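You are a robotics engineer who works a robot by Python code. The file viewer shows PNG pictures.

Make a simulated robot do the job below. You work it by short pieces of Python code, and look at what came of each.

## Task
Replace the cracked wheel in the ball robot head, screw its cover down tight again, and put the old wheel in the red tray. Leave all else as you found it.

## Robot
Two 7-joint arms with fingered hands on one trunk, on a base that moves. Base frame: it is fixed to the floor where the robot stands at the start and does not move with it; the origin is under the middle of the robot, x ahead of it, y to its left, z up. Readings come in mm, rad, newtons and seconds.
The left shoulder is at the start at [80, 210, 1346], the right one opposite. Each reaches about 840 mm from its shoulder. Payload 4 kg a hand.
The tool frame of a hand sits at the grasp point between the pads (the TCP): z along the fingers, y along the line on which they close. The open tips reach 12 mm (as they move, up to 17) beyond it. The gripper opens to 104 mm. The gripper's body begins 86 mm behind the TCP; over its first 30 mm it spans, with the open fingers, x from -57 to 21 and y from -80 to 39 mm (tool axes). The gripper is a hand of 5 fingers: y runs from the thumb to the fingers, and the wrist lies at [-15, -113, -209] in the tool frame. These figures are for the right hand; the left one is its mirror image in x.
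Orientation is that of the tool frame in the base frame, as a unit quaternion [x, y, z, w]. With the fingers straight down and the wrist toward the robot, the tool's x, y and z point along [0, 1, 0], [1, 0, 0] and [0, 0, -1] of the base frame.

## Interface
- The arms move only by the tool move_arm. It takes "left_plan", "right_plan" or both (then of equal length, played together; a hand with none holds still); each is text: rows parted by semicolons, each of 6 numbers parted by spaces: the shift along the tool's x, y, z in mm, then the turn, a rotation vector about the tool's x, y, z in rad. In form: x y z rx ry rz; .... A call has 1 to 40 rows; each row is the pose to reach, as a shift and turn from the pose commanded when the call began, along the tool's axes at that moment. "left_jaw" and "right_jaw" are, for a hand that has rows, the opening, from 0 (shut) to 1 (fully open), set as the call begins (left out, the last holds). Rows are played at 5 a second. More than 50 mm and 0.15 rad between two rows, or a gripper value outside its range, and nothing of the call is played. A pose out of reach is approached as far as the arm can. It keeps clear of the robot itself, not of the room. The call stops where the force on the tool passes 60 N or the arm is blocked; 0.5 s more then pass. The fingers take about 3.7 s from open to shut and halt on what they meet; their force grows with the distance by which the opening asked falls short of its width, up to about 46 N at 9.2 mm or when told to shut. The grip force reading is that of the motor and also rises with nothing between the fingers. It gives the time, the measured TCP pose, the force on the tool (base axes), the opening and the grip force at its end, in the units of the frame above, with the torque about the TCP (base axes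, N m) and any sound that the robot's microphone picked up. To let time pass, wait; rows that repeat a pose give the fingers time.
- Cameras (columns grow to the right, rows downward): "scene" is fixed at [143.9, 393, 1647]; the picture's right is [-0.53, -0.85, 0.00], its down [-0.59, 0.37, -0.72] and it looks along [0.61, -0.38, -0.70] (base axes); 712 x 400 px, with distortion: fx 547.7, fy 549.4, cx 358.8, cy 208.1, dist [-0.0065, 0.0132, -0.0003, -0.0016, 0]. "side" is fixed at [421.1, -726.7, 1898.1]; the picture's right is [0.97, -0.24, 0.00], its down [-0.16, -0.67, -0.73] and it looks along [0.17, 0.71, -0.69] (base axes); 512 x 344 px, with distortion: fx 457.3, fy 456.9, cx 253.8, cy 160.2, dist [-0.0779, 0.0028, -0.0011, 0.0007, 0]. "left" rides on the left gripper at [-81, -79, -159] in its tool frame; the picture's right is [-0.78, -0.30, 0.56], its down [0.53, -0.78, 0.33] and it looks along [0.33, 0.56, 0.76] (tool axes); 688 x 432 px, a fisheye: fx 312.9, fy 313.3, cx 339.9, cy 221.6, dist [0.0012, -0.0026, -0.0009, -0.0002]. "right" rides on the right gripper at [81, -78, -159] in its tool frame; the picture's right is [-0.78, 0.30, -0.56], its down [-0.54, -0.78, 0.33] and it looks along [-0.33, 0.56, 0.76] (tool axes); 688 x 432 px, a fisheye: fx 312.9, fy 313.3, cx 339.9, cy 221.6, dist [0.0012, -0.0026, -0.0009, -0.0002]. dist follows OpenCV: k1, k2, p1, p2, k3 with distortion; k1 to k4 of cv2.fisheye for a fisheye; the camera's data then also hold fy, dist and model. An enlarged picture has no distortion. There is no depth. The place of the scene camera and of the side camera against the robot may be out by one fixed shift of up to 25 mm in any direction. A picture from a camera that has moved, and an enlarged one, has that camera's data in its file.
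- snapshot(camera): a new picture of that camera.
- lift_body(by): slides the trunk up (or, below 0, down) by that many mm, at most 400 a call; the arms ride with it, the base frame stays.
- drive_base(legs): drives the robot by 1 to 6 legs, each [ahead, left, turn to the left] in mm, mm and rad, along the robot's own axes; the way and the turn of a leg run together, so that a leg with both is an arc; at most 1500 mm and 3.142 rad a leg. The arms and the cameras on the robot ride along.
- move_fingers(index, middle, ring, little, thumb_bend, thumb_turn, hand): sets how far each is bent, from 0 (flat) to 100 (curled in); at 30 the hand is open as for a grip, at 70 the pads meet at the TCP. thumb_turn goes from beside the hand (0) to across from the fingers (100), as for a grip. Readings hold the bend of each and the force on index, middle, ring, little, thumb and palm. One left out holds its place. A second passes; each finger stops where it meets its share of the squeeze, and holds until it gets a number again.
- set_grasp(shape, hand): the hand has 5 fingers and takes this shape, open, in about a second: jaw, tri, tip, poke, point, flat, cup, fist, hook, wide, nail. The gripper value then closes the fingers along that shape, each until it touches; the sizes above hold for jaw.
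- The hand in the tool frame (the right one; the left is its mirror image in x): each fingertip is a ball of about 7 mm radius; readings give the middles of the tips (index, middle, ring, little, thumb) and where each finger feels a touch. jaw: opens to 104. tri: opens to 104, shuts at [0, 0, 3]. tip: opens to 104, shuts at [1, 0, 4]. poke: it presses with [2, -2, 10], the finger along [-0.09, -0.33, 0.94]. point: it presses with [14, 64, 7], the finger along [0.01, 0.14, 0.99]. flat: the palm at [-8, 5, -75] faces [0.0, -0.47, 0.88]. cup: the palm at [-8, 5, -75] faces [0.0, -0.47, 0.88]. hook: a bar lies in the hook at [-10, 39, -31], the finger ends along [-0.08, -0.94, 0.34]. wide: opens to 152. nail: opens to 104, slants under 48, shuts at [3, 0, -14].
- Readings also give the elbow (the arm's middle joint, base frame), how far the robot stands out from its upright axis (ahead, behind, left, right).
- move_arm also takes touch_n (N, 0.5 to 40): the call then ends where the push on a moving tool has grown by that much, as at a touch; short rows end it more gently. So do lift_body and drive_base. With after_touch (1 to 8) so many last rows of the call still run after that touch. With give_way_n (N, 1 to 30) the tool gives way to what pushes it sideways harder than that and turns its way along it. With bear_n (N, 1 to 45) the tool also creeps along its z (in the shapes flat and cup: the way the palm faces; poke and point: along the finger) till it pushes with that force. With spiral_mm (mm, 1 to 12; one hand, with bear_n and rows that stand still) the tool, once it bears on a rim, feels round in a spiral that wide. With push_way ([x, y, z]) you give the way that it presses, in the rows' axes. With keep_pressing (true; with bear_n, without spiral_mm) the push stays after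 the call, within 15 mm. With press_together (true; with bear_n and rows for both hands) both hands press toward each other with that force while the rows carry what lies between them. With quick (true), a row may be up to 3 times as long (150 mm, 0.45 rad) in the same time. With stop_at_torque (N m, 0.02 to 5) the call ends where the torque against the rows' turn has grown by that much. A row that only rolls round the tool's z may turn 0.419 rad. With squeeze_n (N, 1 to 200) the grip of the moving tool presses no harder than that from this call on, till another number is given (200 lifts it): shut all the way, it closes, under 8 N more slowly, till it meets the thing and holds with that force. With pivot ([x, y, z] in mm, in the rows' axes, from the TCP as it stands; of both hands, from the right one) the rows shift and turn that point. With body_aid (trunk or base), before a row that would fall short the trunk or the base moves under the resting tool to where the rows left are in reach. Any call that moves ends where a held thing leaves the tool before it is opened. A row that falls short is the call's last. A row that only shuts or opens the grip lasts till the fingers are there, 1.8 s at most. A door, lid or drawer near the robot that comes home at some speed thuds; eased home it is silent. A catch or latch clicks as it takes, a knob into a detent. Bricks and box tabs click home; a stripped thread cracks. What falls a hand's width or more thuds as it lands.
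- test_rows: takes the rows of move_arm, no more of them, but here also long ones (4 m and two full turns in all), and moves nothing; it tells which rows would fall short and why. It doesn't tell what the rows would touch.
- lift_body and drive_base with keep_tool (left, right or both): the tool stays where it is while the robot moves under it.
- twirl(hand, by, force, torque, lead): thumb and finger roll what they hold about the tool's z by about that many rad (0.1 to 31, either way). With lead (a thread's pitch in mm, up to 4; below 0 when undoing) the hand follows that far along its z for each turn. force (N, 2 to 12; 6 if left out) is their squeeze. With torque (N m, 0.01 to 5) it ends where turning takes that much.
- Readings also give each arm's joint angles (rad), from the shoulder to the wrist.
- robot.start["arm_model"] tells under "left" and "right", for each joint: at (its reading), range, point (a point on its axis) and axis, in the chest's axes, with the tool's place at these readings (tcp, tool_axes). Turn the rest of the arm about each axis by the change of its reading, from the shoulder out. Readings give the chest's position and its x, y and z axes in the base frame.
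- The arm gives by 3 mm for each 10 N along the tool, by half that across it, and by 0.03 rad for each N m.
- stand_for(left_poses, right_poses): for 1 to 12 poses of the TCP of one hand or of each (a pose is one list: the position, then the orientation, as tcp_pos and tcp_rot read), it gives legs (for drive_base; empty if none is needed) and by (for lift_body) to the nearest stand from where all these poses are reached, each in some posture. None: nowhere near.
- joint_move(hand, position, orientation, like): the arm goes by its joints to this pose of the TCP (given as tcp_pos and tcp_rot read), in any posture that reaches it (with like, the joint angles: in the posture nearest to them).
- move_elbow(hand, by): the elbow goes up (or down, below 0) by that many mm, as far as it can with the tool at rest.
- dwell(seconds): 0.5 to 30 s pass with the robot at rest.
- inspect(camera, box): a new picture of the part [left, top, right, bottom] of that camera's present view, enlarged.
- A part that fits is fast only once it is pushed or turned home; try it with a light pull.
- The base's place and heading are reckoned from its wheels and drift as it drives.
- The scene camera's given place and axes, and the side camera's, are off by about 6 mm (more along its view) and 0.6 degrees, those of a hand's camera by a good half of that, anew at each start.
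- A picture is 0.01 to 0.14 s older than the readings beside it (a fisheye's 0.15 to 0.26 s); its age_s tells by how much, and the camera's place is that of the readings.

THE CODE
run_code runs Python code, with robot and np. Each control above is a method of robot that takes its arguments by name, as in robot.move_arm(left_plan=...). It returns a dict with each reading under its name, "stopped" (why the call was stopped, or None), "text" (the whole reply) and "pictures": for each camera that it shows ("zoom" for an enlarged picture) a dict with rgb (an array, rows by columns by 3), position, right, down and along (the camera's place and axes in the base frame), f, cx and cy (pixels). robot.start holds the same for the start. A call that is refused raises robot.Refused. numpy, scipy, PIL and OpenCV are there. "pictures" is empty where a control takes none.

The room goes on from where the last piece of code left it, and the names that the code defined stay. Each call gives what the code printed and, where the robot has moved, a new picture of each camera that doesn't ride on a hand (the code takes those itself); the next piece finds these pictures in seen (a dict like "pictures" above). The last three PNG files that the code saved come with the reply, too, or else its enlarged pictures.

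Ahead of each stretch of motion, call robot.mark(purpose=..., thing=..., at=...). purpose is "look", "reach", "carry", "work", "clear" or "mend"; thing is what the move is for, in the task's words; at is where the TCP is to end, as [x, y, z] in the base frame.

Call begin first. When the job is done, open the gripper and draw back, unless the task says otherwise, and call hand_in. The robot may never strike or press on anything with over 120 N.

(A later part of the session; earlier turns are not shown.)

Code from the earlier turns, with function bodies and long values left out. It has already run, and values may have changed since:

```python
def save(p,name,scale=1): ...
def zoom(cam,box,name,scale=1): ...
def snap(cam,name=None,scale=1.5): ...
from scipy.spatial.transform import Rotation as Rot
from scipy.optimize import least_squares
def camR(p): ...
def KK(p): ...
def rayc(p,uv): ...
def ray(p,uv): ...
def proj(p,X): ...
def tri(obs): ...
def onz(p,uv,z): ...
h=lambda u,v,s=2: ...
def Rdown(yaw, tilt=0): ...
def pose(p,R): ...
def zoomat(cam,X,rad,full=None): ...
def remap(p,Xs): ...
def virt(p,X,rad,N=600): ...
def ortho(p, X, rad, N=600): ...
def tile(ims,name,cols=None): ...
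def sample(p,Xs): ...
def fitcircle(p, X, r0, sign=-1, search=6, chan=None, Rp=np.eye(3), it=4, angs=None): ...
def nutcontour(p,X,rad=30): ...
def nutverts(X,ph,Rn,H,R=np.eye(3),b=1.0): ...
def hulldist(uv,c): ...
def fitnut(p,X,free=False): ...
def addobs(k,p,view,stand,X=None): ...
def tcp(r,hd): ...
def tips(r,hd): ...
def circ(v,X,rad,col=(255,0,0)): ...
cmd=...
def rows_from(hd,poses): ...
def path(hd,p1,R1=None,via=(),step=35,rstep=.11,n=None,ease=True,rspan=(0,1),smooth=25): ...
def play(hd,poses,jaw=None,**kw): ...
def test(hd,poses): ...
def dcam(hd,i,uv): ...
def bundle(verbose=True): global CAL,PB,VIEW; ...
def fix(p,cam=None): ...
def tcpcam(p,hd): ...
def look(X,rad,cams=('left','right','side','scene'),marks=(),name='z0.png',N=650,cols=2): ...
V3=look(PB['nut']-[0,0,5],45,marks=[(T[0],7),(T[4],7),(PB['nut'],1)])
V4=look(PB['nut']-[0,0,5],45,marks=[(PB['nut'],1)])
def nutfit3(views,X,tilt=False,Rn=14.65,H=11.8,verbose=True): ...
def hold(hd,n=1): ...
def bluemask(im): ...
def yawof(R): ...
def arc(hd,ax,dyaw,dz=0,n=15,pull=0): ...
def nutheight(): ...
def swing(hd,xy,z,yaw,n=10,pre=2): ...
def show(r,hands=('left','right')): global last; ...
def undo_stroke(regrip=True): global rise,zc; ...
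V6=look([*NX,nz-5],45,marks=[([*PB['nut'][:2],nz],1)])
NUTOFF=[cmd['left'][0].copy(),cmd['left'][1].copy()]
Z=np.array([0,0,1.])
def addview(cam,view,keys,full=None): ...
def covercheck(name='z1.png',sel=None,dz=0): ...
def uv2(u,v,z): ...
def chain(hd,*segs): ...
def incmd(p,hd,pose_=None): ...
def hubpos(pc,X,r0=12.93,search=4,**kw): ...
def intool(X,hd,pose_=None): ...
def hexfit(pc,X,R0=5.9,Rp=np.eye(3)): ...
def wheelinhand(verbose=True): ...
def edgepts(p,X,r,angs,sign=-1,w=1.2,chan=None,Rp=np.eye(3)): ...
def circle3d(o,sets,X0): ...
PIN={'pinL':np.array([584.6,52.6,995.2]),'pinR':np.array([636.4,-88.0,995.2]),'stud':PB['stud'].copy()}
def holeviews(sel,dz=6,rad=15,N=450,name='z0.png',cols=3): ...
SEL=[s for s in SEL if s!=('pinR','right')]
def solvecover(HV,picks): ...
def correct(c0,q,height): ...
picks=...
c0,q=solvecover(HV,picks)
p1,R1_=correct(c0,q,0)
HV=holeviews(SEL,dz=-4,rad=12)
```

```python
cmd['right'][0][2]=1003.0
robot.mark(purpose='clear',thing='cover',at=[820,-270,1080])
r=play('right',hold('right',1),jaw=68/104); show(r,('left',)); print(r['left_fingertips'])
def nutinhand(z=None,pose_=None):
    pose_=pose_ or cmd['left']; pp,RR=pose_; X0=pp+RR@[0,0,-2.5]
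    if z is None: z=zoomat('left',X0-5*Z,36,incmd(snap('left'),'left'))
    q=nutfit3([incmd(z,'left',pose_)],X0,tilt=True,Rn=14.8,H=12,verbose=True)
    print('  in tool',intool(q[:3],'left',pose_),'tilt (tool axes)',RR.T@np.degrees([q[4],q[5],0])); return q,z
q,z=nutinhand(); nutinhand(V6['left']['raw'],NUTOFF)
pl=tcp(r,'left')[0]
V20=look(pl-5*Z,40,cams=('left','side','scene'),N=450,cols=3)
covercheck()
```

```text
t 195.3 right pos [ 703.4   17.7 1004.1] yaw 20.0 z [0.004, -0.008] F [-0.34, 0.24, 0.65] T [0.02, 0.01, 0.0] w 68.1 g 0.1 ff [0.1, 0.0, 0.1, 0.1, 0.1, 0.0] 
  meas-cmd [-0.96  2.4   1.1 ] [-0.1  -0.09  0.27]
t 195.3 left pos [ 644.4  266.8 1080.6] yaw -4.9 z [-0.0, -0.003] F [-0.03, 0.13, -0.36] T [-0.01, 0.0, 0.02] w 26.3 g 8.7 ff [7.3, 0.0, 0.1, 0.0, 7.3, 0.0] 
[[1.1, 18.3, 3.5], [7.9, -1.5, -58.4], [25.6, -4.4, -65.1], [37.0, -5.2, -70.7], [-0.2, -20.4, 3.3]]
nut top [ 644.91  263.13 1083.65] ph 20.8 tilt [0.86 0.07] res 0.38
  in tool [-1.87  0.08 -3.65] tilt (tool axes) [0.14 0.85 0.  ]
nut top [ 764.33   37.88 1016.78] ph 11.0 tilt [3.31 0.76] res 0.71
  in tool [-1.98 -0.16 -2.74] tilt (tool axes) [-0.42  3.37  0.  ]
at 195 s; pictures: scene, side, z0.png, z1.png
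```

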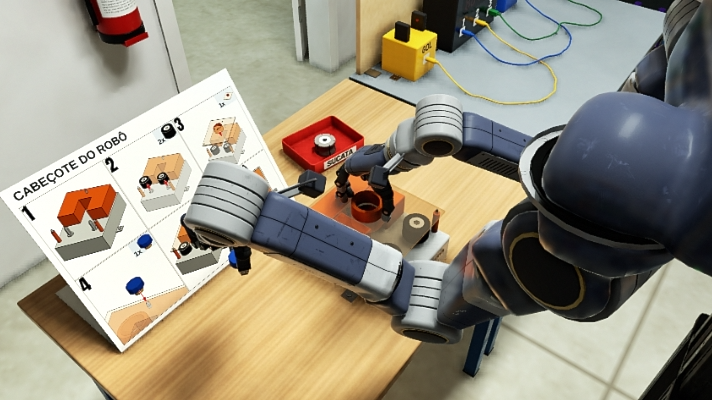

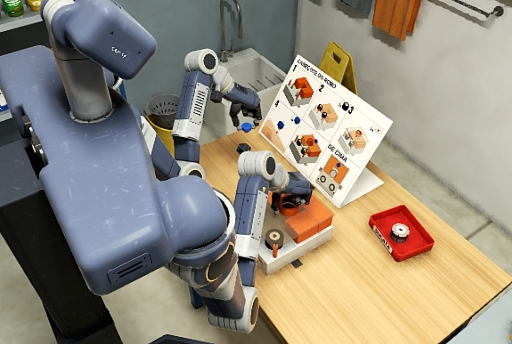

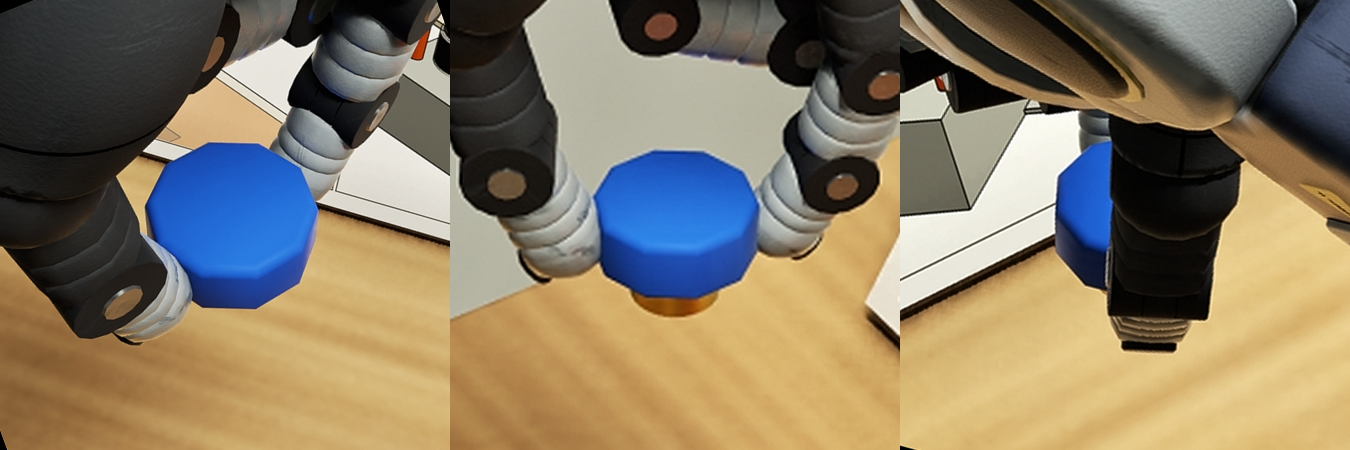

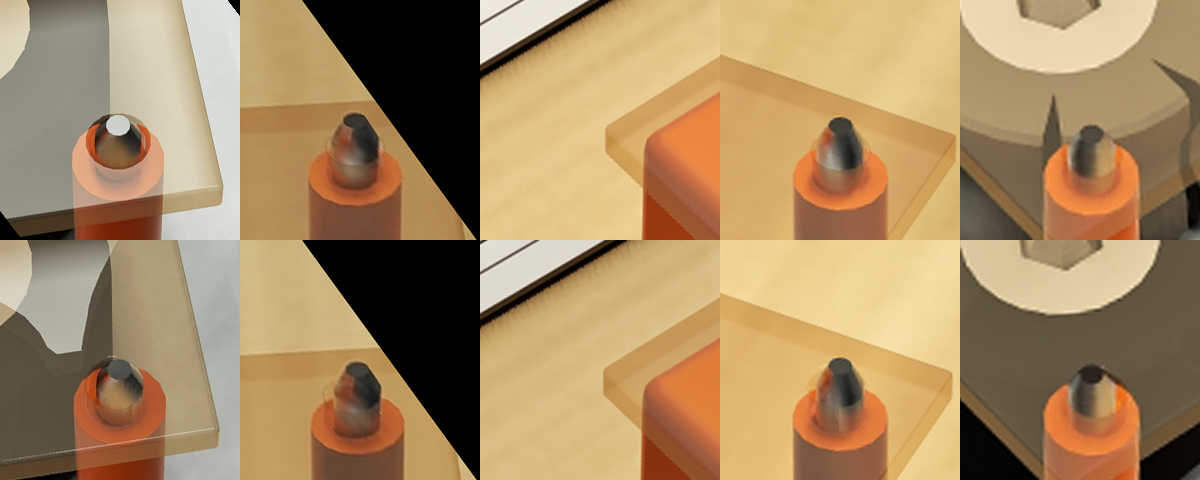

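```python
def play2(pl,pr,**kw):
    n=max(len(pl),len(pr)); pl=pl+[pl[-1]]*(n-len(pl)); pr=pr+[pr[-1]]*(n-len(pr))
    a=dict(left_plan=rows_from('left',pl),right_plan=rows_from('right',pr))
    t=robot.test_rows(**a)['text']
    if not t.startswith('every row'): print(t); return None
    r=robot.move_arm(**a,**kw); show(r)
    for hd,ps in(('left',pl),('right',pr)): cmd[hd]=[ps[-1][0].copy(),ps[-1][1].copy()]; print('  meas-cmd',tcp(r,hd)[0]-cmd[hd][0])
    return r
p0,Rr=cmd['right'][0].copy(),cmd['right'][1].copy()
r=play('right',[(p0+dz*Z,Rr) for dz in (7,22,42)])
robot.mark(purpose='carry',thing='thumb nut of the cover',at=[763,40,1012])
pr=path('right',[820,-270,1085],Rdown(40),via=[p0+[5,-10,70]],step=42)
tgt=np.array([763.2,41.0,1019.5])
pl=hold('left',1)+path('left',tgt+10*Z,Rdown(20),via=[tgt+[0,4,50]],step=32,smooth=30)+[(tgt+dz*Z,Rdown(20)) for dz in (3,0,0)]
print(len(pl),len(pr))
r=play2(pl,pr)
def nutworld(V,X,cams=('side','scene')):
    q=nutfit3([V[c] for c in cams],X,tilt=True,Rn=14.8,H=12); n=Rot.from_rotvec([q[4],q[5],0]).apply(Z)
    print('  top-stud',q[:3]-PB['nut'],'bottom-stud',q[:3]-22*n-PB['stud']); return q
V21=look(PB['stud']+10*Z,32)
q=nutworld(V21,PB['nut']+12*Z); nutinhand()
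nutworld({c:fix(V4[c]['raw']) for c in V4},PB['nut']+2*Z)
```

```text
t 196.5 right pos [ 702.4   16.6 1048.4] yaw 20.0 z [0.004, -0.008] F [-0.6, 0.1, -0.3] T [-0.01, 0.03, 0.01] w 68.2 g 0.0 ff [0.0, 0.0, 0.1, 0.0, 0.0, 0.0] 
  meas-cmd [-1.96  1.3   3.4 ] [-0.1  -0.09  0.27]
16 11
t 200.4 left pos [ 763.6   41.8 1020. ] yaw 20.2 z [0.003, 0.0] F [0.9, 0.2, -0.2] T [0.02, -0.01, 0.02] w 26.3 g 8.1 ff [7.3, 0.0, 0.1, 0.0, 7.3, 0.0] 
t 200.4 right pos [ 817.1 -268.1 1084.6] yaw 40.1 z [0.002, 0.004] F [0.4, 0.5, -0.3] T [0.0, 0.02, -0.01] w 68.2 g 0.0 ff [0.0, 0.0, 0.1, 0.0, 0.0, 0.0] 
  meas-cmd [0.4 0.8 0.5]
  meas-cmd [-2.9  1.9 -0.4]
nut top [ 764.19   40.15 1024.29] ph 9.6 tilt [-0.27  0.48] res 0.58
  top-stud [ 0.67  1.36 13.6 ] bottom-stud [0.32 1.22 5.77]
nut top [ 763.99   39.51 1022.67] ph 9.7 tilt [ 1.28 -0.03] res 0.58
  in tool [-1.68  0.23 -3.17] tilt (tool axes) [-0.46  1.2   0.  ]
nut top [ 763.43   38.8  1012.52] ph 11.2 tilt [-0.65 -0.06] res 0.92
  top-stud [-0.09  0.01  1.84] bottom-stud [-0.24 -0.28 -5.99]
at 200 s; pictures: scene, side, z0.png
```

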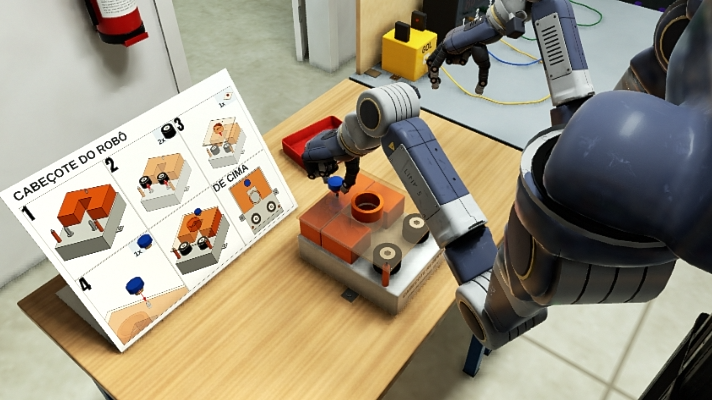

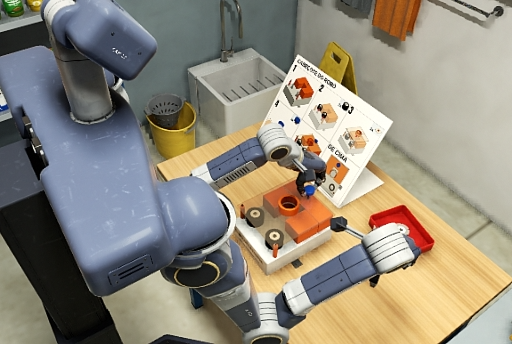

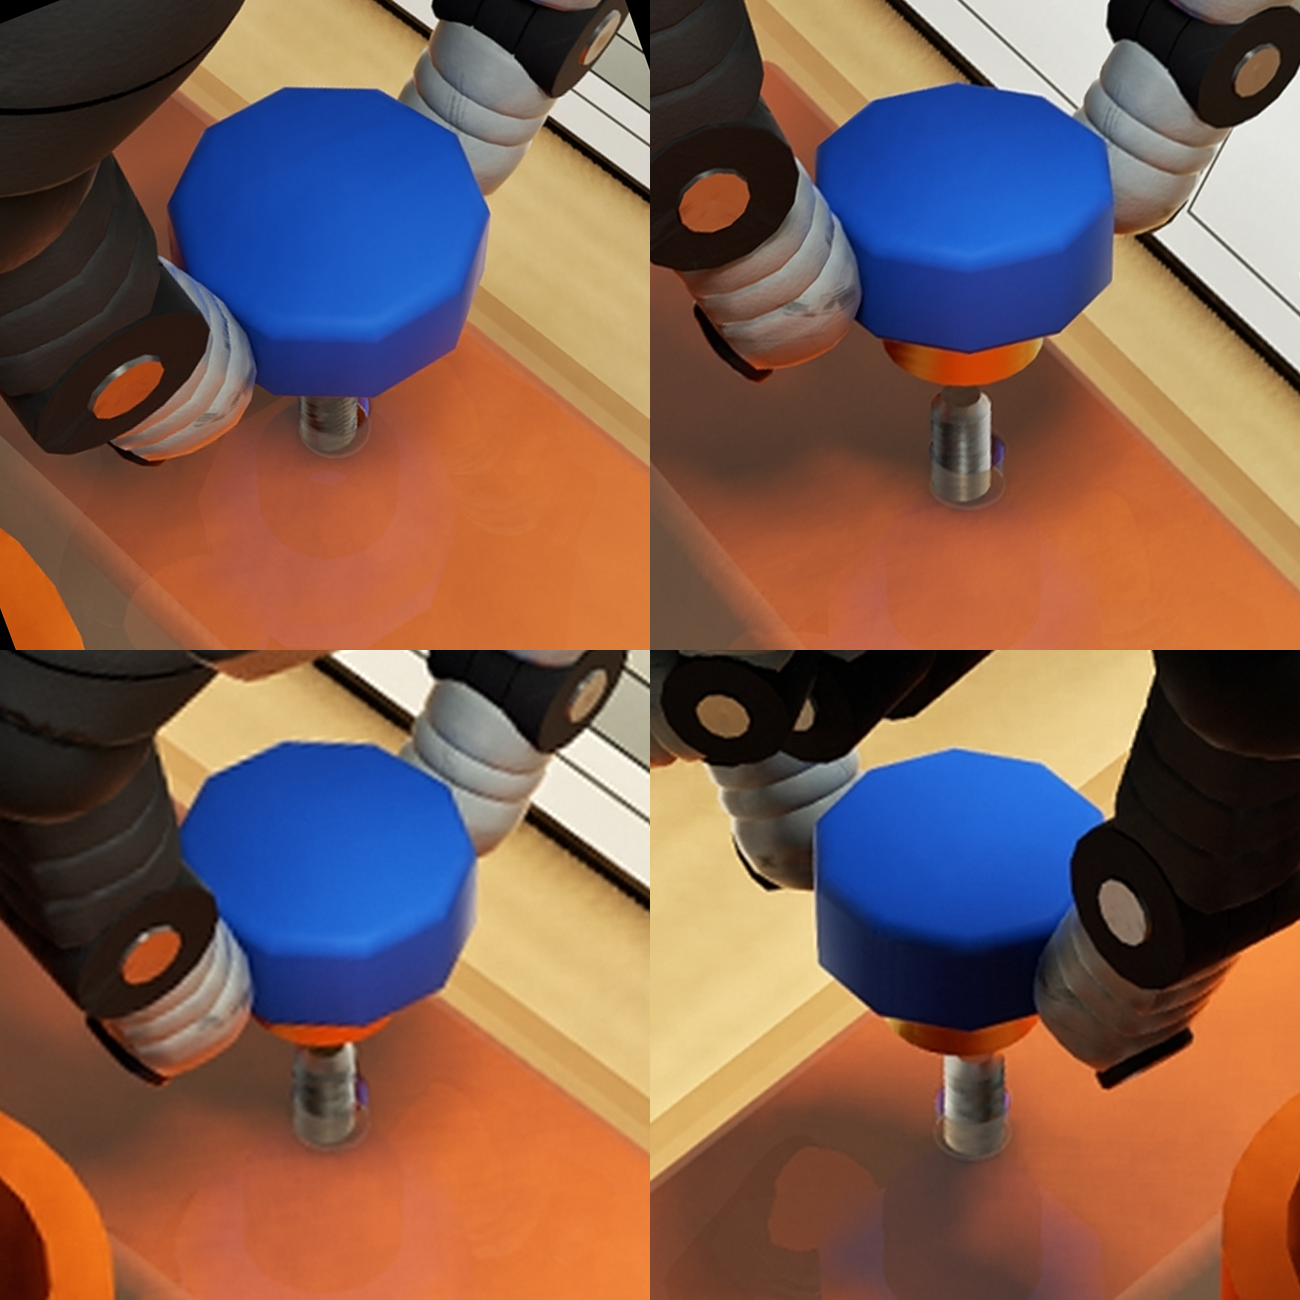

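```python
p0,Rl=cmd['left'][0].copy(),cmd['left'][1].copy(); p1=p0+[-.45,-1.3,0]
r=play('left',[(p1-dz*Z,Rl) for dz in (1.5,3.5,5,6.5,8,9,9.7,10.2)],touch_n=5)
V22=look(PB['stud']+6*Z,32)
q=nutworld(V22,PB['nut']+4*Z)
```

```text
t 202.3 left pos [ 763.7   40.3 1011.3] yaw 20.2 z [0.003, 0.0] F [-1.9, 0.0, -0.1] T [-0.01, 0.0, -0.01] w 26.7 g 8.4 ff [6.4, 0.0, 0.0, 0.1, 7.4, 0.1] 
  meas-cmd [0.95 0.6  2.  ] [ 0.03 -0.16  0.2 ]
nut top [ 763.72   38.94 1014.38] ph 9.5 tilt [-0.32  0.12] res 0.69
  top-stud [0.2  0.16 3.7 ] bottom-stud [-0.01 -0.   -4.13]
at 202 s; pictures: scene, side, z0.png
```

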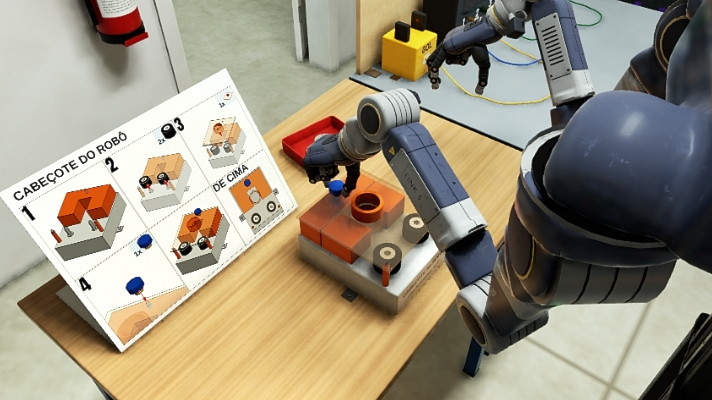

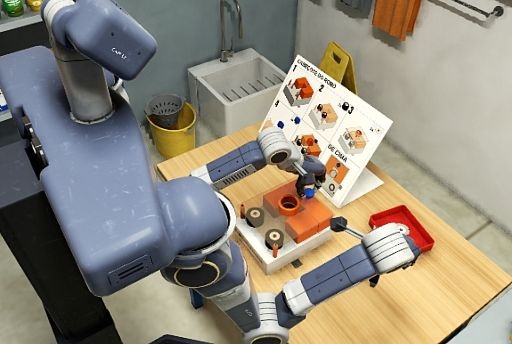

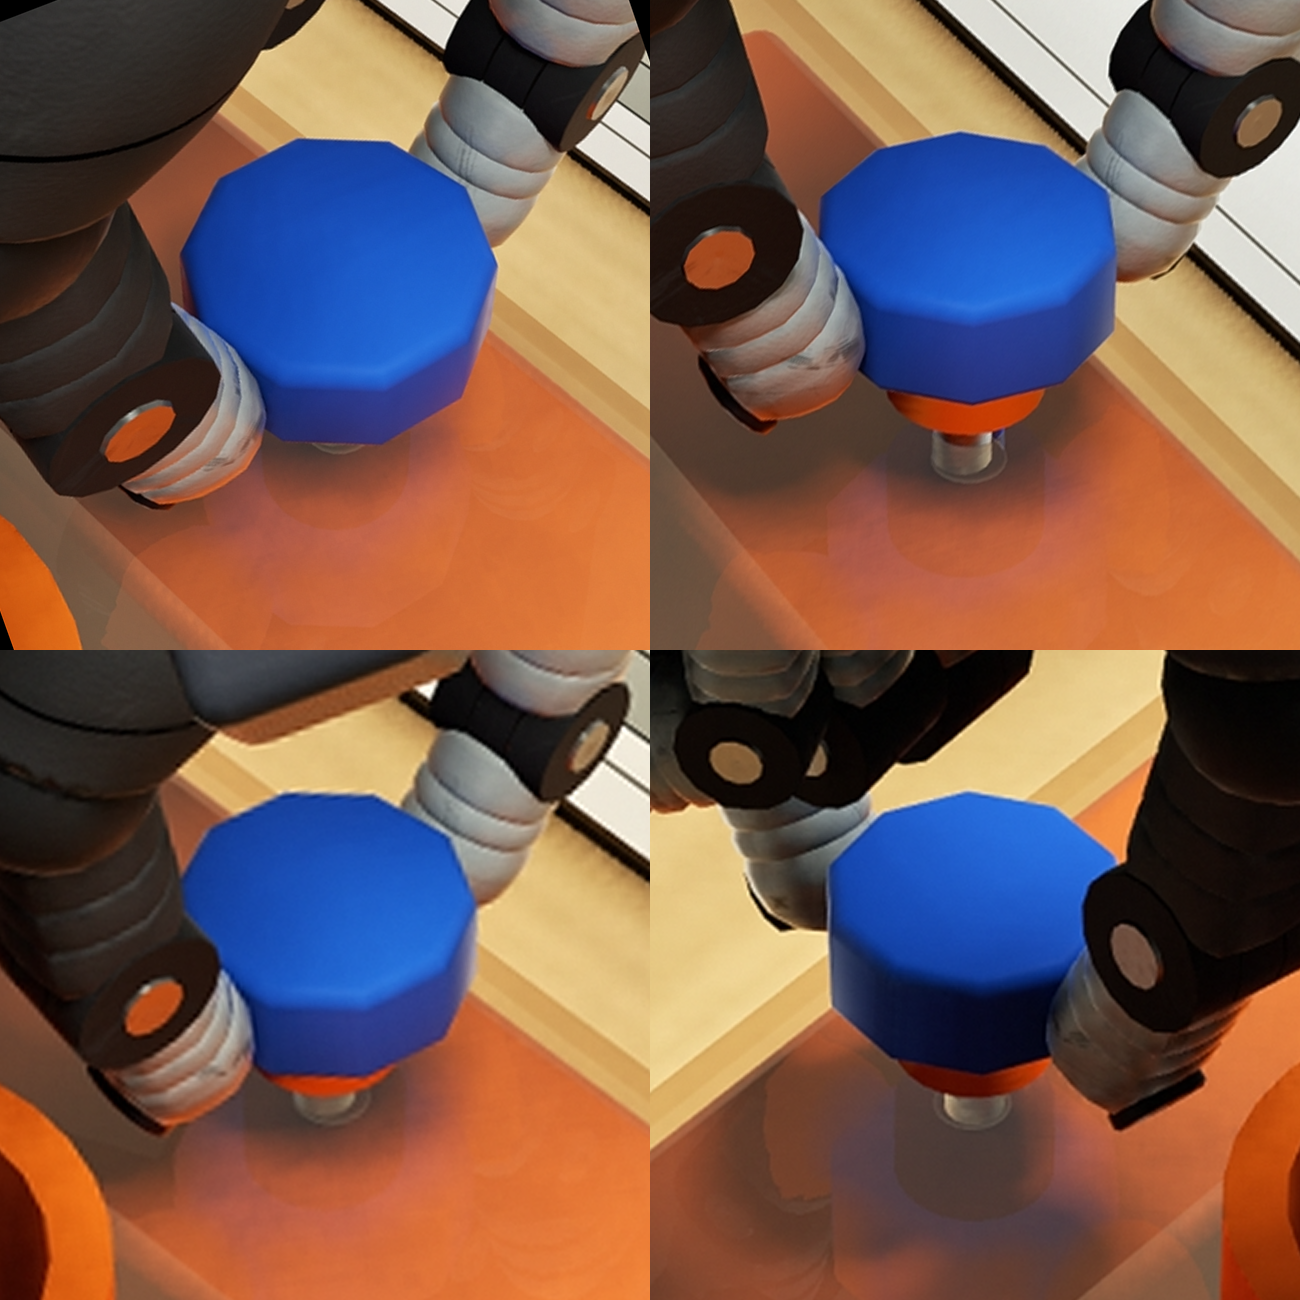

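```python
robot.mark(purpose='work',thing='thumb nut of the cover',at=[763.5,39,1008])
AX=np.array([763.55,38.2])
ps=arc('left',AX,-115,-.32,16)
ps=[(p+np.array([-.3,0,-.9])*min(1,(i+1)/2),R) for i,(p,R) in enumerate(ps)]
r=play('left',ps,stop_at_torque=.2)
if not r['stopped']:
    p0,Rl=cmd['left'][0].copy(),cmd['left'][1].copy()
    r=play('left',[(p0+dz*Z,Rl) for dz in (1.5,2.8,2.8)])
V23=look(PB['stud']+6*Z,32,N=500); nutinhand()
```

```text
t 205.8 left pos [ 765.7   38.4 1010.6] yaw -94.9 z [-0.0, -0.004] F [-0.6, 0.6, 0.6] T [-0.02, 0.0, 0.03] w 26.6 g 7.7 ff [6.8, 0.0, 0.0, 0.0, 7.6, 0.0] 
  meas-cmd [0.75 0.11 2.52] [-0.23  0.01  0.07]
t 206.4 left pos [ 764.5   38.3 1010.8] yaw -94.7 z [-0.004, -0.006] F [-2.2, 0.6, -1.0] T [-0.03, 0.01, -0.01] w 26.6 g 8.0 ff [6.4, 0.0, 0.0, 0.0, 6.9, 0.1] 
  meas-cmd [-0.45  0.01 -0.08] [-0.33  0.24  0.3 ]
nut top [ 765.63   34.65 1009.69] ph 5.0 tilt [5.71 4.39] res 1.24
  in tool [0.99 3.57 1.19] tilt (tool axes) [ 5.3  -4.87  0.  ]
at 206 s; pictures: scene, side, z0.png
```

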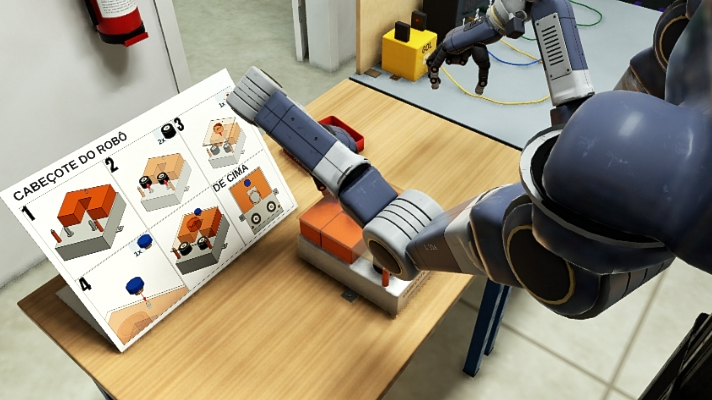

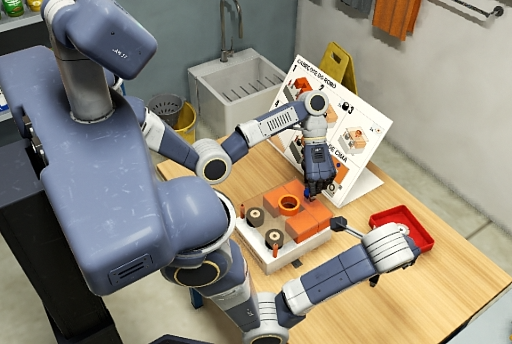

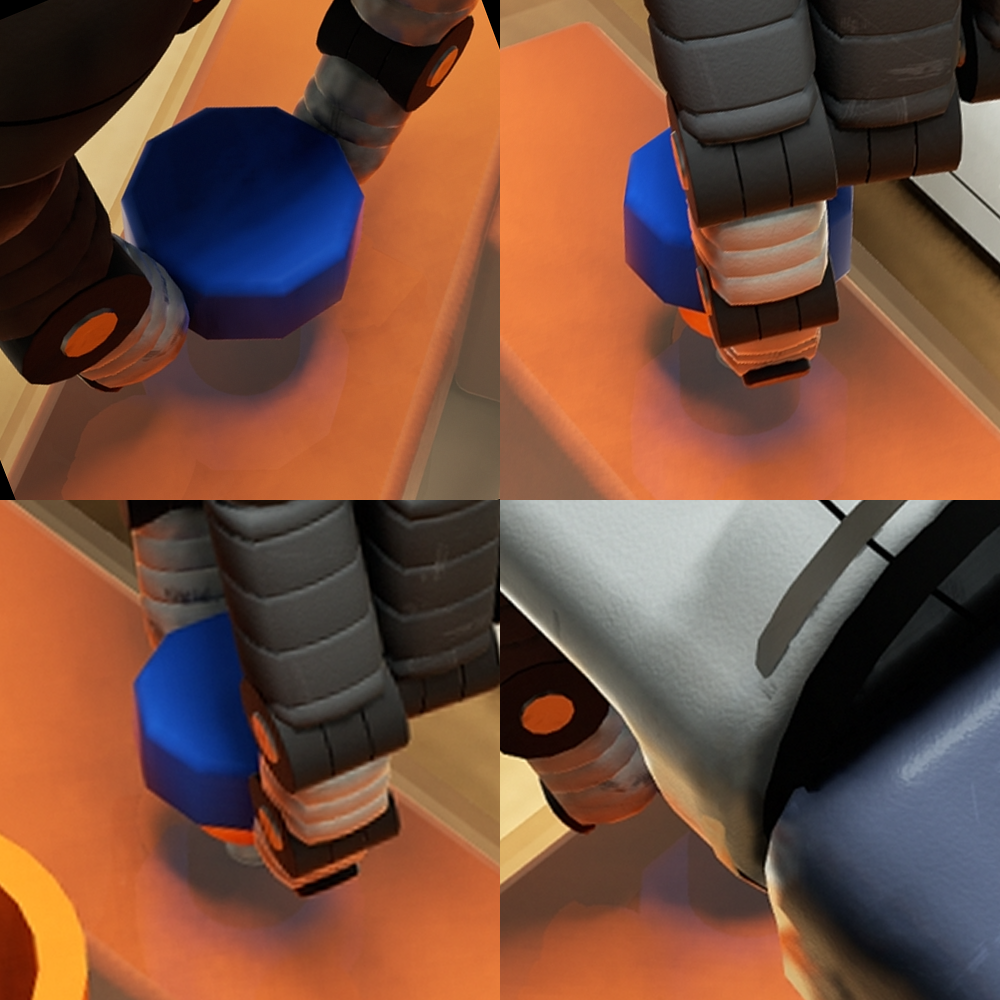

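```python
SIDEFULL=fix(snap('side'),'side')
def nutheight(part=False,z=None):
    z=fix(z or zoomat('side',PB['nut'],50,SIDEFULL)); v,c=nutcontour(z,PB['nut']-[0,0,2]); best=None
    if part: c=c[c[:,0]<262]
    for ph in np.radians([0,9,18,27]):
        f=lambda q:np.r_[hulldist(proj(v,nutverts(np.array([*PB['nut'][:2],q[0]])+q[2]*v['right'],q[1],14.75,12)),c),q[2]*(10 if part else 0)]
        s=least_squares(f,[PB['nut'][2]+2,ph,0],loss='soft_l1',f_scale=2); s=least_squares(f,s.x,loss='cauchy',f_scale=1)
        if best is None or s.cost<best.cost: best=s
    print('  nut rise %.2f ph %.1f side %.2f res %.2f'%(best.x[0]-PB['nut'][2],np.degrees(best.x[1])%36,best.x[2],np.median(abs(best.fun))))
    return best.x[0]-PB['nut'][2]
for V in (V3,V22,V23):
    nutheight(True,V['side']['raw']); 
    if V is not V23: nutheight(False,V['side']['raw'])
```

```text
nut rise -0.26 ph 20.6 side -0.06 res 1.24
  nut rise -0.30 ph 20.9 side -0.13 res 0.74
  nut rise 3.88 ph 8.7 side 0.09 res 3.85
  nut rise 3.92 ph 9.7 side 0.13 res 0.76
  nut rise 3.95 ph 4.0 side 0.25 res 1.71
at 206 s; pictures: none, as the robot has not moved
```

```python
p0,Rl=cmd['left'][0].copy(),cmd['left'][1].copy()
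r=play('left',[(p0+dz*Z,Rl) for dz in (1.2,1.2)]); nutheight(True)
```

```text
t 206.9 left pos [ 766.5   38.8 1011.5] yaw -94.7 z [-0.002, -0.006] F [-3.4, 0.8, -4.6] T [-0.01, 0.0, 0.0] w 25.9 g 7.6 ff [6.3, 0.0, 0.1, 0.0, 6.0, 0.0] 
  meas-cmd [ 1.55  0.51 -0.58] [-0.34  0.13  0.3 ]
  nut rise 3.88 ph 3.6 side 0.32 res 1.84
at 207 s; pictures: scene, side, 552_zoom.png
```

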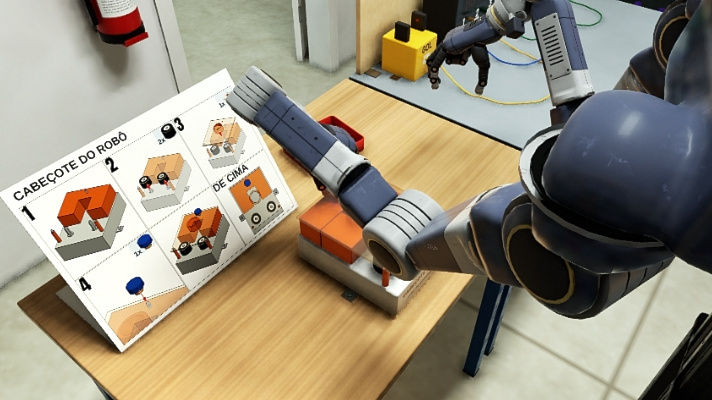

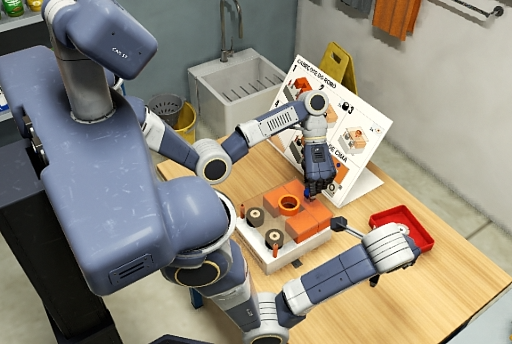

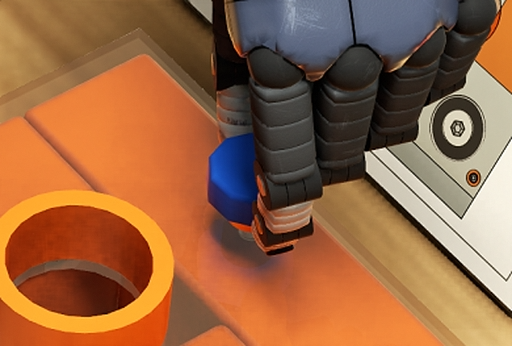

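```python
AX=np.array([763.1,38.8]); rise=3.7
def regrip(sq=8,yaw=20):
    global rise
    play('left',swing('left',AX,1006.9+rise,yaw),jaw=37/104)
    rise=nutheight()
    r=play('left',hold('left',1),jaw=0,squeeze_n=sq)
    return 20<r['left_gripper_width']<30
for i in range(11):
    exp=rise
    if not regrip(): print('grip?'); break
    if rise>exp+.25: print('not following'); break
    if rise<0.35: print('near the seat'); break
    r=play('left',arc('left',AX,-115,-.32,15)); rise-=.32
    if r['stopped'] or abs(r['left_ft_torque'][2])>.13: print('torque'); break
print(i,rise)
```

```text
t 210.0 left pos [ 763.2   38.4 1012. ] yaw 20.0 z [0.004, -0.001] F [-0.4, 0.4, -0.4] T [0.01, -0.02, -0.01] w 36.9 g 0.2 ff [0.0, 0.0, 0.1, 0.1, 0.0, 0.0] 
  meas-cmd [ 0.1 -0.4  1.4] [-0.04 -0.25  0.04]
  nut rise 3.39 ph 3.6 side 0.13 res 0.68
t 211.4 left pos [ 764.6   38.8 1011.1] yaw 20.0 z [0.008, 0.001] F [0.54, -0.17, 0.03] T [0.01, -0.01, 0.03] w 24.1 g 8.3 ff [8.1, 0.1, 0.1, 0.0, 7.2, 0.0] 
  meas-cmd [1.5 0.  0.5] [ 0.08 -0.48  0.04]
t 214.8 left pos [ 764.3   38.2 1011.6] yaw -94.8 z [-0.004, -0.004] F [-3.5, -0.7, 1.6] T [-0.04, 0.01, 0.08] w 23.1 g 7.7 ff [8.5, 0.0, 0.0, 0.0, 7.4, 0.1] 
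  meas-cmd [ 1.2  -0.6   1.32] [-0.22  0.24  0.19]
t 218.5 left pos [ 763.8   39.  1013.2] yaw 20.5 z [0.004, -0.005] F [1.2, 0.0, 0.1] T [-0.04, 0.01, 0.02] w 36.4 g 0.1 ff [0.0, 0.0, 0.0, 0.0, 0.0, 0.1] 
  meas-cmd [0.7  0.2  3.23] [-0.29 -0.22  0.46]
  nut rise 3.07 ph 35.7 side 0.15 res 0.57
t 219.8 left pos [ 763.9   39.4 1013.1] yaw 20.2 z [0.005, -0.006] F [0.45, 0.33, 0.21] T [0.0, -0.05, 0.01] w 23.0 g 8.5 ff [7.8, 0.0, 0.1, 0.1, 6.5, 0.0] 
  meas-cmd [0.8  0.6  3.13] [-0.36 -0.31  0.2 ]
t 223.3 left pos [ 764.7   38.7 1011.3] yaw -95.0 z [-0.002, -0.002] F [-0.6, -2.8, 0.9] T [-0.04, 0.02, 0.02] w 22.2 g 8.1 ff [9.0, 0.0, 0.1, 0.0, 7.0, 0.0] 
  meas-cmd [ 1.6  -0.1   1.65] [-0.11  0.12 -0.04]
t 226.9 left pos [ 764.7   39.3 1011.5] yaw 20.0 z [0.002, -0.004] F [-0.5, 0.2, 0.8] T [0.02, -0.01, -0.01] w 39.4 g 0.0 ff [0.0, 0.0, 0.0, 0.1, 0.0, 0.0] 
  meas-cmd [1.6  0.5  1.85] [-0.23 -0.12  0.04]
  nut rise 2.76 ph 31.2 side 0.12 res 0.57
t 228.6 left pos [ 764.5   39.6 1011.7] yaw 20.0 z [0.002, -0.004] F [-0.1, -0.34, 0.19] T [-0.01, -0.01, -0.03] w 25.8 g 8.4 ff [6.5, 0.0, 0.0, 0.0, 6.2, 0.0] 
  meas-cmd [1.4  0.8  2.05] [-0.23 -0.12 -0.05]
t 232.0 left pos [ 765.5   39.  1010.7] yaw -94.8 z [0.002, -0.0] F [-0.9, 0.7, 0.0] T [-0.03, 0.02, 0.03] w 26.1 g 7.7 ff [6.7, 0.0, 0.0, 0.0, 6.4, 0.1] 
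  meas-cmd [2.4  0.2  1.37] [-0.   -0.11  0.19]
t 235.5 left pos [ 764.3   38.6 1010.5] yaw 20.2 z [0.004, -0.005] F [-0.5, -0.3, -0.1] T [0.0, 0.01, 0.01] w 37.5 g 0.1 ff [0.0, 0.0, 0.0, 0.0, 0.1, 0.0] 
  meas-cmd [ 1.2  -0.2   1.16] [-0.29 -0.22  0.2 ]
  nut rise 2.44 ph 24.8 side 0.09 res 0.54
t 237.0 left pos [ 764.3   39.  1010.5] yaw 20.1 z [0.004, -0.005] F [0.06, -0.11, 0.11] T [-0.04, 0.0, 0.06] w 25.3 g 7.8 ff [7.4, 0.0, 0.1, 0.1, 6.9, 0.1] 
  meas-cmd [1.2  0.2  1.16] [-0.29 -0.22  0.11]
t 240.4 left pos [ 763.6   38.3 1011.3] yaw -94.8 z [-0.002, -0.002] F [-0.9, -0.5, 0.1] T [-0.01, 0.0, 0.01] w 25.1 g 8.3 ff [7.9, 0.0, 0.0, 0.0, 7.1, 0.0] 
  meas-cmd [ 0.5  -0.5   2.28] [-0.11  0.12  0.19]
t 244.0 left pos [ 764.2   38.8 1010.7] yaw 20.4 z [0.004, -0.001] F [0.6, 0.0, 0.1] T [-0.01, 0.01, 0.0] w 36.7 g 0.0 ff [0.1, 0.0, 0.0, 0.0, 0.1, 0.1] 
  meas-cmd [1.1  0.   1.68] [-0.04 -0.25  0.36]
  nut rise 2.12 ph 20.3 side 0.11 res 0.62
t 245.3 left pos [ 764.2   38.8 1010.3] yaw 20.0 z [0.004, 0.002] F [0.52, 0.24, -0.1] T [-0.04, 0.05, -0.02] w 25.7 g 8.2 ff [7.0, 0.1, 0.1, 0.0, 6.6, 0.1] 
  meas-cmd [1.1  0.   1.28] [ 0.12 -0.23  0.04]
t 248.7 left pos [ 764.5   38.4 1010.2] yaw -94.9 z [-0.0, -0.002] F [-2.4, -0.8, 0.4] T [-0.01, -0.02, 0.01] w 25.3 g 7.8 ff [8.0, 0.1, 0.0, 0.0, 6.7, 0.1] 
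  meas-cmd [ 1.4 -0.4  1.5] [-0.11  0.    0.07]
t 252.3 left pos [ 765.7   38.9 1010. ] yaw 20.2 z [0.004, -0.005] F [0.3, 0.1, 1.0] T [0.03, 0.0, 0.03] w 36.6 g 0.0 ff [0.1, 0.1, 0.0, 0.1, 0.0, 0.1] 
  meas-cmd [2.6 0.1 1.3] [-0.29 -0.22  0.2 ]
  nut rise 1.83 ph 20.1 side 0.09 res 0.72
t 253.6 left pos [ 765.6   39.2 1010.1] yaw 20.0 z [0.0, -0.003] F [0.43, 0.03, 0.33] T [-0.02, 0.01, 0.01] w 26.2 g 8.0 ff [7.1, 0.0, 0.0, 0.0, 6.5, 0.0] 
  meas-cmd [2.5 0.4 1.4] [-0.16 -0.03 -0.05]
t 257.0 left pos [ 762.6   39.1 1010.1] yaw -94.8 z [0.006, -0.006] F [-1.5, -1.0, -0.4] T [-0.04, 0.0, 0.02] w 26.3 g 8.2 ff [7.6, 0.1, 0.0, 0.0, 6.6, 0.1] 
  meas-cmd [-0.5   0.3   1.72] [-0.36 -0.33  0.19]
t 260.7 left pos [ 763.8   38.3 1010.3] yaw 20.5 z [0.003, 0.001] F [0.3, -1.1, 0.9] T [-0.01, -0.03, -0.02] w 36.9 g 0.2 ff [0.0, 0.0, 0.0, 0.0, 0.0, 0.1] 
  meas-cmd [ 0.7  -0.5   1.89] [ 0.03 -0.16  0.52]
  nut rise 1.51 ph 16.0 side 0.09 res 0.65
t 262.2 left pos [ 764.1   38.8 1010.6] yaw 20.3 z [0.003, 0.0] F [0.36, 0.29, 0.16] T [-0.01, 0.01, 0.0] w 24.4 g 8.1 ff [7.5, 0.1, 0.1, 0.0, 6.4, 0.1] 
  meas-cmd [1.   0.   2.19] [ 0.03 -0.16  0.27]
t 265.6 left pos [ 764.7   37.6 1009.2] yaw -94.9 z [-0.004, -0.006] F [-2.9, -1.3, 0.2] T [-0.05, 0.02, 0.02] w 24.5 g 8.3 ff [8.3, 0.0, 0.0, 0.0, 6.3, 0.1] 
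  meas-cmd [ 1.6  -1.2   1.11] [-0.33  0.24  0.07]
t 269.3 left pos [ 764.6   40.2 1010.4] yaw 20.1 z [0.005, -0.006] F [0.1, 0.4, -0.5] T [0.02, -0.02, 0.02] w 34.3 g 0.1 ff [0.0, 0.0, 0.0, 0.0, 0.1, 0.1] 
  meas-cmd [1.5  1.4  2.31] [-0.36 -0.31  0.11]
  nut rise 1.19 ph 10.0 side 0.13 res 0.61
t 270.6 left pos [ 764.9   38.7 1010.8] yaw 19.8 z [0.004, -0.005] F [0.14, -0.23, 0.13] T [-0.02, -0.02, -0.01] w 21.9 g 8.6 ff [7.7, 0.1, 0.1, 0.0, 8.2, 0.0] 
  meas-cmd [ 1.8  -0.1   2.71] [-0.29 -0.22 -0.21]
t 274.0 left pos [ 763.2   39.2 1009. ] yaw -95.2 z [0.002, -0.008] F [-2.2, -0.5, 0.6] T [0.01, 0.02, 0.05] w 22.5 g 8.0 ff [8.2, 0.1, 0.1, 0.0, 7.3, 0.0] 
  meas-cmd [0.1  0.4  1.23] [-0.46 -0.09 -0.16]
t 277.6 left pos [ 764.8   39.1 1009.5] yaw 20.4 z [0.004, -0.005] F [0.1, 0.6, 0.6] T [-0.01, -0.02, -0.03] w 36.0 g 0.0 ff [0.1, 0.0, 0.1, 0.0, 0.0, 0.0] 
  meas-cmd [1.7  0.3  1.73] [-0.29 -0.22  0.36]
  nut rise 0.87 ph 4.7 side 0.13 res 0.52
t 278.9 left pos [ 764.9   38.5 1008.8] yaw 20.0 z [0.0, -0.003] F [0.19, 0.35, 0.13] T [0.02, 0.04, -0.01] w 24.1 g 7.5 ff [7.8, 0.0, 0.0, 0.1, 7.3, 0.1] 
  meas-cmd [ 1.8  -0.3   1.03] [-0.16 -0.03  0.04]
t 282.4 left pos [ 762.6   38.6 1008.8] yaw -95.0 z [-0.002, -0.004] F [-0.9, -1.8, -0.4] T [-0.01, -0.01, 0.03] w 23.9 g 7.8 ff [8.1, 0.0, 0.0, 0.1, 6.8, 0.0] 
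  meas-cmd [-0.5  -0.2   1.35] [-0.22  0.12 -0.04]
t 286.2 left pos [ 765.8   37.9 1008.9] yaw 20.2 z [0.006, -0.002] F [0.3, 0.7, 0.3] T [0.03, -0.01, 0.01] w 37.2 g 0.1 ff [0.1, 0.1, 0.0, 0.0, 0.1, 0.0] 
  meas-cmd [ 2.7  -0.9   1.45] [-0.1  -0.35  0.2 ]
  nut rise 0.56 ph 35.4 side 0.17 res 0.65
t 287.5 left pos [ 765.8   38.2 1008.7] yaw 20.1 z [0.006, 0.001] F [-0.09, -0.06, 0.19] T [-0.02, -0.02, -0.05] w 23.7 g 8.1 ff [8.3, 0.0, 0.0, 0.0, 7.8, 0.0] 
  meas-cmd [ 2.7  -0.6   1.25] [ 0.06 -0.32  0.11]
t 291.0 left pos [ 762.9   39.  1008.4] yaw -94.8 z [-0.002, -0.002] F [-1.1, -1.9, 1.0] T [-0.06, 0.02, 0.03] w 23.6 g 8.0 ff [9.0, 0.1, 0.1, 0.0, 8.0, 0.1] 
  meas-cmd [-0.2   0.2   1.27] [-0.11  0.12  0.19]
t 294.7 left pos [ 763.2   37.7 1008.4] yaw 20.2 z [0.005, -0.003] F [-0.1, -0.3, 1.0] T [0.0, -0.02, 0.01] w 35.6 g 0.1 ff [0.0, 0.0, 0.0, 0.1, 0.1, 0.0] 
  meas-cmd [ 0.1  -1.1   1.26] [-0.2  -0.28  0.2 ]
  nut rise 0.24 ph 31.3 side 0.12 res 0.61
t 296.0 left pos [ 763.9   37.7 1008.4] yaw 20.0 z [0.005, -0.006] F [0.34, 0.37, 0.25] T [0.02, 0.0, 0.03] w 24.4 g 8.2 ff [7.6, 0.0, 0.0, 0.1, 6.9, 0.0] 
  meas-cmd [ 0.8  -1.1   1.26] [-0.36 -0.31  0.04]
near the seat
10 0.2408968844285937
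at 296 s; pictures: scene, side, 587_zoom.png, 591_zoom.png, 595_zoom.png
```

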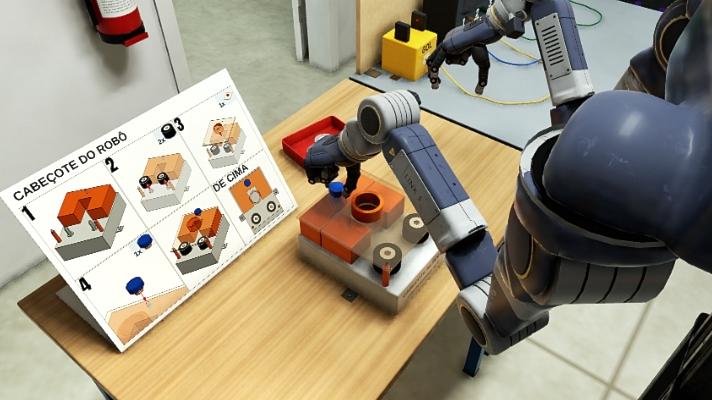

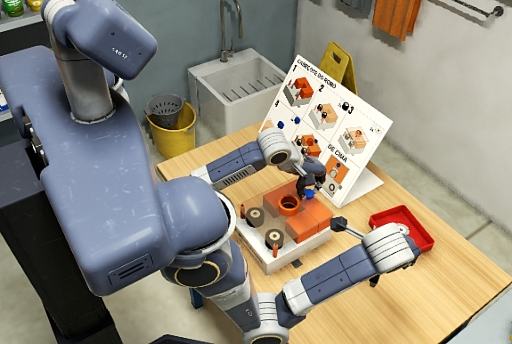

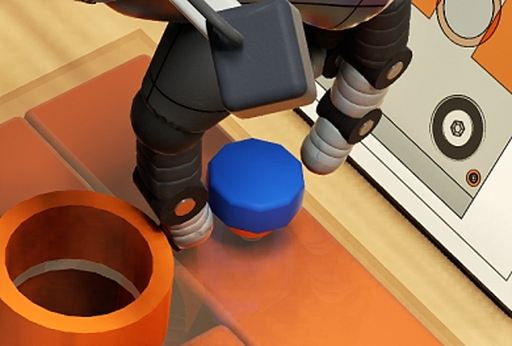

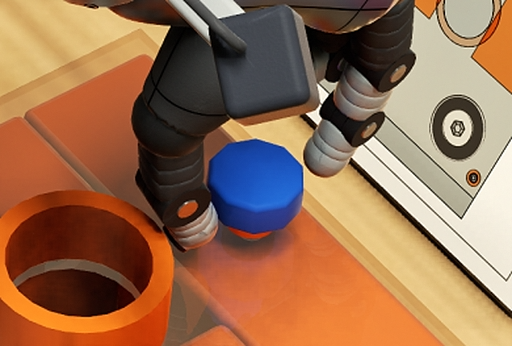

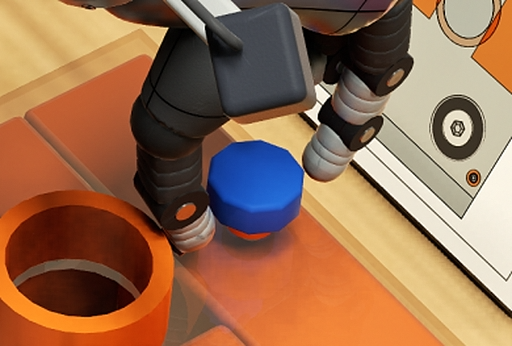

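```python
r=play('left',arc('left',AX,-115,-.32,17),stop_at_torque=.2); rise-=.32
if not r['stopped']:
    ok=regrip(sq=14); print(ok,last['left_fingertips'])
```

```text
t 299.8 left pos [ 763.4   38.6 1008.7] yaw -94.9 z [0.002, -0.0] F [-2.2, 0.2, -0.9] T [0.06, -0.02, 0.01] w 22.2 g 8.0 ff [7.8, 0.1, 0.1, 0.0, 7.3, 0.1] 
  meas-cmd [ 0.3  -0.2   1.88] [-0.   -0.11  0.07]
t 303.6 left pos [ 764.    39.  1009.1] yaw 20.2 z [0.002, -0.004] F [0.8, -0.2, -0.3] T [-0.01, 0.0, 0.01] w 34.2 g 0.1 ff [0.1, 0.0, 0.1, 0.0, 0.1, 0.0] 
  meas-cmd [0.9  0.2  2.28] [-0.23 -0.12  0.2 ]
  nut rise -0.09 ph 25.2 side 0.09 res 0.56
t 304.9 left pos [ 764.4   39.5 1008.8] yaw 20.1 z [0.002, -0.004] F [0.89, 0.34, 0.17] T [-0.02, -0.04, 0.01] w 21.2 g 13.9 ff [13.5, 0.0, 0.0, 0.1, 12.1, 0.0] 
  meas-cmd [1.3  0.7  1.98] [-0.23 -0.12  0.11]
True [[-0.7, 17.5, 3.8], [8.6, -3.4, -52.8], [25.4, -6.2, -60.4], [36.5, -8.1, -67.3], [-0.1, -19.6, 2.6]]
at 305 s; pictures: scene, side, 600_zoom.png
```

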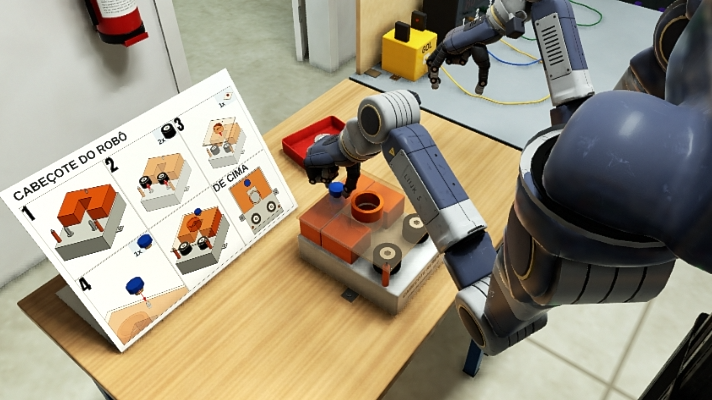

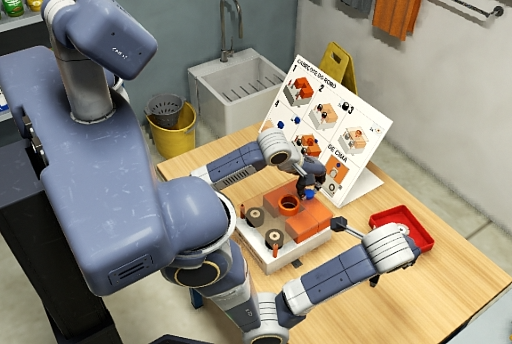

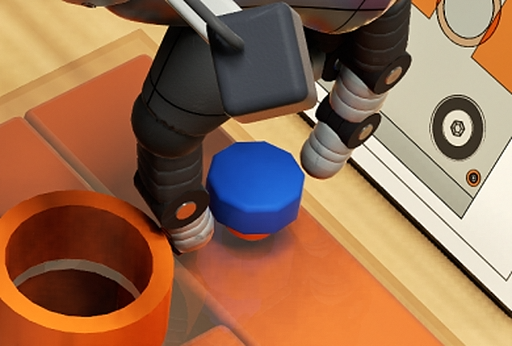

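```python
def arcrows(degs):
    p0,R0_=cmd['left']; return [(p0+Z*(d/360),Rot.from_euler('z',d,degrees=True).as_matrix()@R0_) for d in degs]
degs=[-4,-10,-17,-24,-31,-38,-44,-49,-53]+list(np.arange(-56,-116,-3.))
r=play('left',arcrows(degs),stop_at_torque=.2); print(r['left_fingertips'],r.get('left_touch'))
V24=look(PB['stud']+6*Z,32,N=500); nutheight(True)
print(fitnut(V24['left'],PB['nut']))
```

```text
t 311.1 left pos [ 763.6   39.5 1008.7] yaw -92.6 z [-0.0, -0.004] F [-2.4, -1.3, -0.1] T [-0.01, 0.03, 0.05] w 20.6 g 14.5 ff [13.5, 0.1, 0.0, 0.2, 12.9, 0.1] 
  meas-cmd [0.5  0.7  2.19] [-0.23  0.01  0.36]
[[-0.4, 18.3, 3.8], [7.5, -1.9, -57.2], [25.4, -3.8, -66.0], [36.8, -5.1, -70.3], [-0.4, -19.4, 2.9]] [[-0.1, 14.4, 4.7], None, None, None, [-0.8, -15.3, 2.2]]
  nut rise -0.12 ph 23.7 side 0.13 res 0.98
(array([ 763.41,   38.41, 1010.68]), np.float64(23.628840788593955), np.float64(14.772623652341526), np.float64(9.291409287658604), np.float64(1.0734321979837844))
at 311 s; pictures: scene, side, z0.png
```

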